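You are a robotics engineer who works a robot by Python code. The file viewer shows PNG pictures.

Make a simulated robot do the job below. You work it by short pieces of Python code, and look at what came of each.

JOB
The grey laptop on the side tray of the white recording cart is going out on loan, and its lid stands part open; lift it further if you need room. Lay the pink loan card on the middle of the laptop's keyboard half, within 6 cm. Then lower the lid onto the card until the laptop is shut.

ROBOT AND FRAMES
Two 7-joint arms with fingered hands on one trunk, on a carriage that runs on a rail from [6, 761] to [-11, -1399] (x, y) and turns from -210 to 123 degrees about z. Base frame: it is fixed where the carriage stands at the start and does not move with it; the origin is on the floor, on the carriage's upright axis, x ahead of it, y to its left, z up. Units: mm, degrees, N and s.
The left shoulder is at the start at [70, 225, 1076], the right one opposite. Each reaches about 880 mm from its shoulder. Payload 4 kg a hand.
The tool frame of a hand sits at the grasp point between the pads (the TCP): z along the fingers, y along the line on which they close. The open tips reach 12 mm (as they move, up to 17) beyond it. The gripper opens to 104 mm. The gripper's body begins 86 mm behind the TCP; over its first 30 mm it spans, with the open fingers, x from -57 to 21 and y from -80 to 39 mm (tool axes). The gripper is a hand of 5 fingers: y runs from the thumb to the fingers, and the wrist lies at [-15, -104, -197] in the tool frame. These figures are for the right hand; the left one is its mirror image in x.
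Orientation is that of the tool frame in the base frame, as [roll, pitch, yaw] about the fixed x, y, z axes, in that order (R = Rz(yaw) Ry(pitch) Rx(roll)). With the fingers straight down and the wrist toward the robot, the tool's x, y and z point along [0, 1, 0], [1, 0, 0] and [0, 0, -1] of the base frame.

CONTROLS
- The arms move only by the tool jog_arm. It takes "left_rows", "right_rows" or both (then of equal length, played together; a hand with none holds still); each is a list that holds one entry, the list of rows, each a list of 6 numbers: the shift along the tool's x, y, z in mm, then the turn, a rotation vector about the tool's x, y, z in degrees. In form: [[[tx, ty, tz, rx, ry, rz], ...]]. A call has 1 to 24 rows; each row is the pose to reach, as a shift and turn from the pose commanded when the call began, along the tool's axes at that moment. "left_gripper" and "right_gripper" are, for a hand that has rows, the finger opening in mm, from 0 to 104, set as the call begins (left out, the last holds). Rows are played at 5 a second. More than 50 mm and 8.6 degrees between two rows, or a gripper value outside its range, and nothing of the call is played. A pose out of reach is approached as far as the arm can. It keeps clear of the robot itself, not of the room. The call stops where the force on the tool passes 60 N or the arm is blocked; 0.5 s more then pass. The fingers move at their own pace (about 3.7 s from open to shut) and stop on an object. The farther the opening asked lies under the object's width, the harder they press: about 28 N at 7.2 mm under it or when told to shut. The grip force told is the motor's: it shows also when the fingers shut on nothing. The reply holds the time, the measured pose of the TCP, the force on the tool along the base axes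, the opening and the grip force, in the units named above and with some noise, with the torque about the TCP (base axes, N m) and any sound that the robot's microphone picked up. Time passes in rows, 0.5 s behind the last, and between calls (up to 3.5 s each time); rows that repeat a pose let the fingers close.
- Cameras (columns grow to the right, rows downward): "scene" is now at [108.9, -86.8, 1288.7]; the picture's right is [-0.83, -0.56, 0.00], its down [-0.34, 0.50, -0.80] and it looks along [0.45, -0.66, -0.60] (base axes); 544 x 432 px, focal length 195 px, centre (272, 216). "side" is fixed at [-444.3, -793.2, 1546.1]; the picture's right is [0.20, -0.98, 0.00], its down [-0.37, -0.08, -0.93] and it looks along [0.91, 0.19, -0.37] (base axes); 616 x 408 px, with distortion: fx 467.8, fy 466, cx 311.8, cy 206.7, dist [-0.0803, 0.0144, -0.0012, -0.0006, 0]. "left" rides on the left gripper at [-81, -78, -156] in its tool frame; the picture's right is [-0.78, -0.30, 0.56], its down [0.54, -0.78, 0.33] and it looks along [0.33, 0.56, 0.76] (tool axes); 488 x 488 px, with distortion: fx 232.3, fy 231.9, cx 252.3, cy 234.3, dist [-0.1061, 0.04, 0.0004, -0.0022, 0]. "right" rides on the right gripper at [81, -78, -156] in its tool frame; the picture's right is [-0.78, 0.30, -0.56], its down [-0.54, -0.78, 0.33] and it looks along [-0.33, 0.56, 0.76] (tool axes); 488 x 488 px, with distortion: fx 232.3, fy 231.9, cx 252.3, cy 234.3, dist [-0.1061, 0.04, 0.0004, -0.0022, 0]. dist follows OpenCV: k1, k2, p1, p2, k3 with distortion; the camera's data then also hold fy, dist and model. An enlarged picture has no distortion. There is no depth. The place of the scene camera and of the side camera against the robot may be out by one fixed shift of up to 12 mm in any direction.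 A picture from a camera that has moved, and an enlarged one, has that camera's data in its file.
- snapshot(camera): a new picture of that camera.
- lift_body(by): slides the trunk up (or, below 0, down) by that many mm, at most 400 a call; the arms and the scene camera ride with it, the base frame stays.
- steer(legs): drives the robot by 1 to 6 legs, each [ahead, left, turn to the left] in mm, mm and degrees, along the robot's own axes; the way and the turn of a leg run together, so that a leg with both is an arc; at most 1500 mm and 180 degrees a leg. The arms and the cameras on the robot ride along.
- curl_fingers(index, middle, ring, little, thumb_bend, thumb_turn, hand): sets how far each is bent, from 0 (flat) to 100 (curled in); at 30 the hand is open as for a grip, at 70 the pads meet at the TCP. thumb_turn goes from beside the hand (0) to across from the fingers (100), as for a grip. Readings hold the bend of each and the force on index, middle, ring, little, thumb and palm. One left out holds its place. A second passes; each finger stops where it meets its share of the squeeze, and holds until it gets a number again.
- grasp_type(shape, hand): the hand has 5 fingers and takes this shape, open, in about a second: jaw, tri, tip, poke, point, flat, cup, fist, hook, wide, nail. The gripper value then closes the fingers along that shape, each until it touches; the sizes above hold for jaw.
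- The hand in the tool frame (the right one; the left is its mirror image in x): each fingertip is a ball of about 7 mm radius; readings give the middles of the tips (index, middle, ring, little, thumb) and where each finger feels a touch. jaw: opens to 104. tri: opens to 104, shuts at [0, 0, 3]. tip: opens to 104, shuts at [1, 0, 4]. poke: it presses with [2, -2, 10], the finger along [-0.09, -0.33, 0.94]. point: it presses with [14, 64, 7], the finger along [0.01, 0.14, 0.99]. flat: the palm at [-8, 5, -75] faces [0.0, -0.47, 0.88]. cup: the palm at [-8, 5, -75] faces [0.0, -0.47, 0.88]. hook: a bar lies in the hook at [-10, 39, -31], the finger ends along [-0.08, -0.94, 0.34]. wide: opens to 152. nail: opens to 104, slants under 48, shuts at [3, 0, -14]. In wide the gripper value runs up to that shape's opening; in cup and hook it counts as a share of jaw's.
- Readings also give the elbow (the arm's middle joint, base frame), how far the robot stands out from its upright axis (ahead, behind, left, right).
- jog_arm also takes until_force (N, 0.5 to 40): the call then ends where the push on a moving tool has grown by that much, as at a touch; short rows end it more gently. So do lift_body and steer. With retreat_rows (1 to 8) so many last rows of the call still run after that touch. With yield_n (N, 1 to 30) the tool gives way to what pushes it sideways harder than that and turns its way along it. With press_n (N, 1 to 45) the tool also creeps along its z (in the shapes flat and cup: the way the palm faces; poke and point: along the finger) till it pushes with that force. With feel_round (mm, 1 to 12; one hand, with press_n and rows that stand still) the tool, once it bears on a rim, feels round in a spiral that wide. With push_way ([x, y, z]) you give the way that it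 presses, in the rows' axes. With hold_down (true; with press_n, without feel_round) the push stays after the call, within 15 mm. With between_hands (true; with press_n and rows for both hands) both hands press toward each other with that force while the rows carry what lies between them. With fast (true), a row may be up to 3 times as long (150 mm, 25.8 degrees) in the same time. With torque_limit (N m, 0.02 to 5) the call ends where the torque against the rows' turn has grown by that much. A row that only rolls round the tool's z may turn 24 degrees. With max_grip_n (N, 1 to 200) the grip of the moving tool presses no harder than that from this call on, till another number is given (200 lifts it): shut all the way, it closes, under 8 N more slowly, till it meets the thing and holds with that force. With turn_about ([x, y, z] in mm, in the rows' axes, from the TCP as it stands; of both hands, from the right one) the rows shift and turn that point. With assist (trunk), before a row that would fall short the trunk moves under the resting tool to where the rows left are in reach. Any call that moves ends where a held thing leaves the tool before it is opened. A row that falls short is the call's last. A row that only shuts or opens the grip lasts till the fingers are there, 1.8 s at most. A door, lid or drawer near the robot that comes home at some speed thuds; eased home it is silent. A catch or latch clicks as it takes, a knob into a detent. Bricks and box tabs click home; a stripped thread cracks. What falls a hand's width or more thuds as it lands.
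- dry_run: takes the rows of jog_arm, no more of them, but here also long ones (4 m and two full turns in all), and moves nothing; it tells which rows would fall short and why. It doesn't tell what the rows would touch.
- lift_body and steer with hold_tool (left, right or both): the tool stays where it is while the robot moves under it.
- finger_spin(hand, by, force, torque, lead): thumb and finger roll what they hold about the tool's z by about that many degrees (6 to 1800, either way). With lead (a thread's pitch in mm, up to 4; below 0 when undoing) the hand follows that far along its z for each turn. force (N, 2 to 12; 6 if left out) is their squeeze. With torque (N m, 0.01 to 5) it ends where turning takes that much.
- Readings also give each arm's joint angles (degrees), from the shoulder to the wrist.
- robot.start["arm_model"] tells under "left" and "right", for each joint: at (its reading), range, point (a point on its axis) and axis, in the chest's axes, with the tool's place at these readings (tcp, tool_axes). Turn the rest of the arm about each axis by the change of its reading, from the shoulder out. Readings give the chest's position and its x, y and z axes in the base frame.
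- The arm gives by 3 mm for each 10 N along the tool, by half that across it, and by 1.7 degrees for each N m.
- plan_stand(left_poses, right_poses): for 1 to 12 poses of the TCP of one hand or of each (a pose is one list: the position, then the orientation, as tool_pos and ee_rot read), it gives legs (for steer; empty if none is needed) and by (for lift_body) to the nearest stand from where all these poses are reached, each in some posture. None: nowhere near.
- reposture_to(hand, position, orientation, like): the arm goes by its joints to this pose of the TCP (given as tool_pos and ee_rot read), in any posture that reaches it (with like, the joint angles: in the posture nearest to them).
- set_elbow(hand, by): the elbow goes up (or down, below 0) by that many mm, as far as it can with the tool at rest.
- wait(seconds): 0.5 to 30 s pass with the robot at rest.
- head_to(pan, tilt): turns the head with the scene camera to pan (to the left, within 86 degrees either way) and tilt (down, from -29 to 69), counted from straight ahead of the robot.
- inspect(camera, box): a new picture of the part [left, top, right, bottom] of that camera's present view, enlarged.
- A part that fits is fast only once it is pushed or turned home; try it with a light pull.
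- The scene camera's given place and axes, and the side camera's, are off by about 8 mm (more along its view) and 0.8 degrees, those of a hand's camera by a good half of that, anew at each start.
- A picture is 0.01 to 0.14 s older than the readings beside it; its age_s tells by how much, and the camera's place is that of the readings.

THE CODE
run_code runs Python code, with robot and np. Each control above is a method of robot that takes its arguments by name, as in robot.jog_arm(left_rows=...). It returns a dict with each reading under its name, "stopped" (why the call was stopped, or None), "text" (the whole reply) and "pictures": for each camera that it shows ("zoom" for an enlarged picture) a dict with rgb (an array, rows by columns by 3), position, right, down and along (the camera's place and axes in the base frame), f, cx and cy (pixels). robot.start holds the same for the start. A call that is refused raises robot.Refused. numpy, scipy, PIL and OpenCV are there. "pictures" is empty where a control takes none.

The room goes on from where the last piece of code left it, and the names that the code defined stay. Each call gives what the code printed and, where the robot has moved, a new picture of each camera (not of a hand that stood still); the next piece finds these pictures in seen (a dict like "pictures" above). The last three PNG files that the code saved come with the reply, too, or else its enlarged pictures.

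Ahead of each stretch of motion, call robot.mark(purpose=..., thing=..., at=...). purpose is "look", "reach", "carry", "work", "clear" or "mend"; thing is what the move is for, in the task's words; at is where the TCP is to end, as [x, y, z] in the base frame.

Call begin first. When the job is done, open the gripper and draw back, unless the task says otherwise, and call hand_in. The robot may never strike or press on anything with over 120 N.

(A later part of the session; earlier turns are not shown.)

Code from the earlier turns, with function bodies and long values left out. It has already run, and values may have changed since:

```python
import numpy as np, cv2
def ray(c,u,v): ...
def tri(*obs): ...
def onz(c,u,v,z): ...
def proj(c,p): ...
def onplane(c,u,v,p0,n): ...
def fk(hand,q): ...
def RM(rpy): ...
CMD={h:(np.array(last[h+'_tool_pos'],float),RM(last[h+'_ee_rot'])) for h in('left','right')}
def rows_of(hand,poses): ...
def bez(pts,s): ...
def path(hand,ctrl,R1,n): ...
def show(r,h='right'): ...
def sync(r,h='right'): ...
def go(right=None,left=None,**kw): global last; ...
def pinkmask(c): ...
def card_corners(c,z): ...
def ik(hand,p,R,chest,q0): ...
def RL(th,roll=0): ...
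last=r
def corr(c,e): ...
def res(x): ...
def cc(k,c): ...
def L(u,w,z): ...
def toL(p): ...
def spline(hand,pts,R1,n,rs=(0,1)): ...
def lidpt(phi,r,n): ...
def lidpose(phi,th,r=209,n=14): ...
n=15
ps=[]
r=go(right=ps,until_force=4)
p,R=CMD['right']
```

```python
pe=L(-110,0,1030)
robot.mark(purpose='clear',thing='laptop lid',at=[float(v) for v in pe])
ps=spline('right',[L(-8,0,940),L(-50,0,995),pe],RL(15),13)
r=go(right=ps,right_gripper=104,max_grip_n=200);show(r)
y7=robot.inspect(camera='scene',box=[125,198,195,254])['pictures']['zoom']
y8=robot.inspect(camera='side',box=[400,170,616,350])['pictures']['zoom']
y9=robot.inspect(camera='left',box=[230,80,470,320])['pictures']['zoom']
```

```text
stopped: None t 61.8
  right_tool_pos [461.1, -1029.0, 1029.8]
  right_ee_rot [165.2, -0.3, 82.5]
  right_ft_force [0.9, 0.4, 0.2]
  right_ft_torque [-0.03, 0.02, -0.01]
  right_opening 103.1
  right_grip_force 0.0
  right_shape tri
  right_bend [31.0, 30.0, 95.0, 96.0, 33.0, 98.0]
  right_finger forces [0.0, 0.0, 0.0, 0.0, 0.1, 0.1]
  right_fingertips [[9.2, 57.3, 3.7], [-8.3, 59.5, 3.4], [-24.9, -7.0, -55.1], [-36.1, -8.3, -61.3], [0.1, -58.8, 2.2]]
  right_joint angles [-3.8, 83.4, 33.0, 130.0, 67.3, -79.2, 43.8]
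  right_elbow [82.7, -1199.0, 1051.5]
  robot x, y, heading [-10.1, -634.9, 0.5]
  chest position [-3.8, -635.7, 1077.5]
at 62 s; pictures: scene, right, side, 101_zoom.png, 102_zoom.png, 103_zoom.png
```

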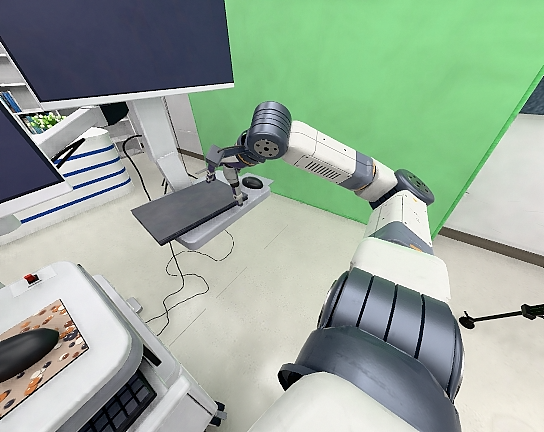

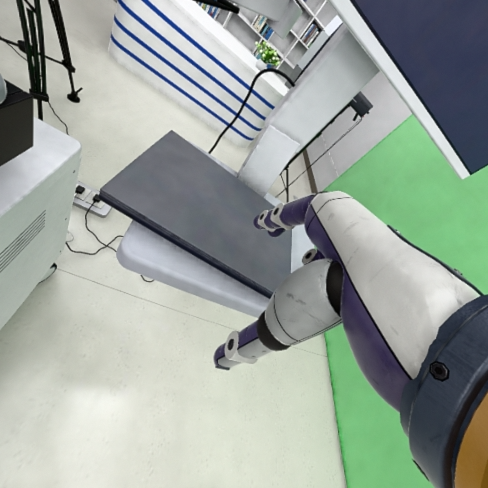

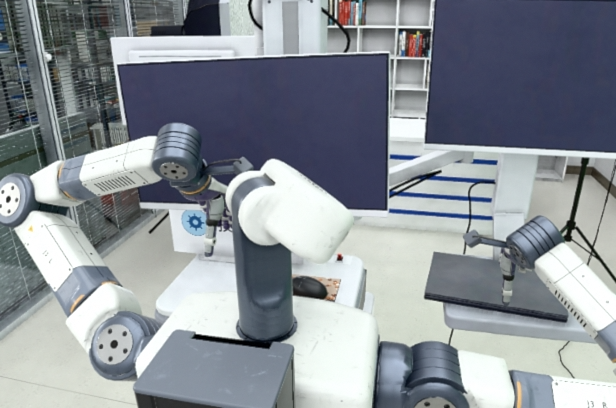

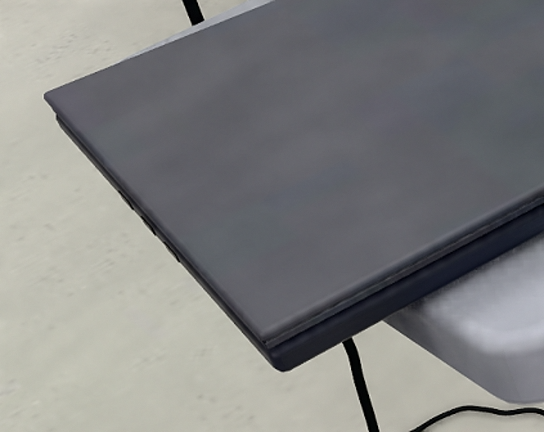

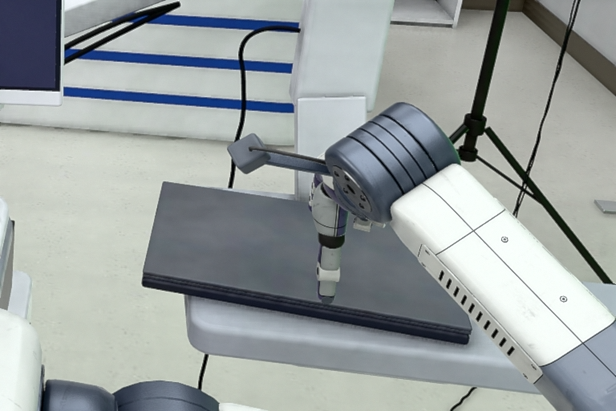

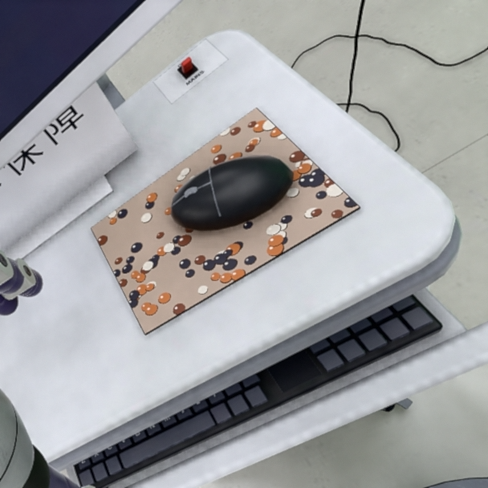

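Request:
hand_in()

```text
Handed in.
```

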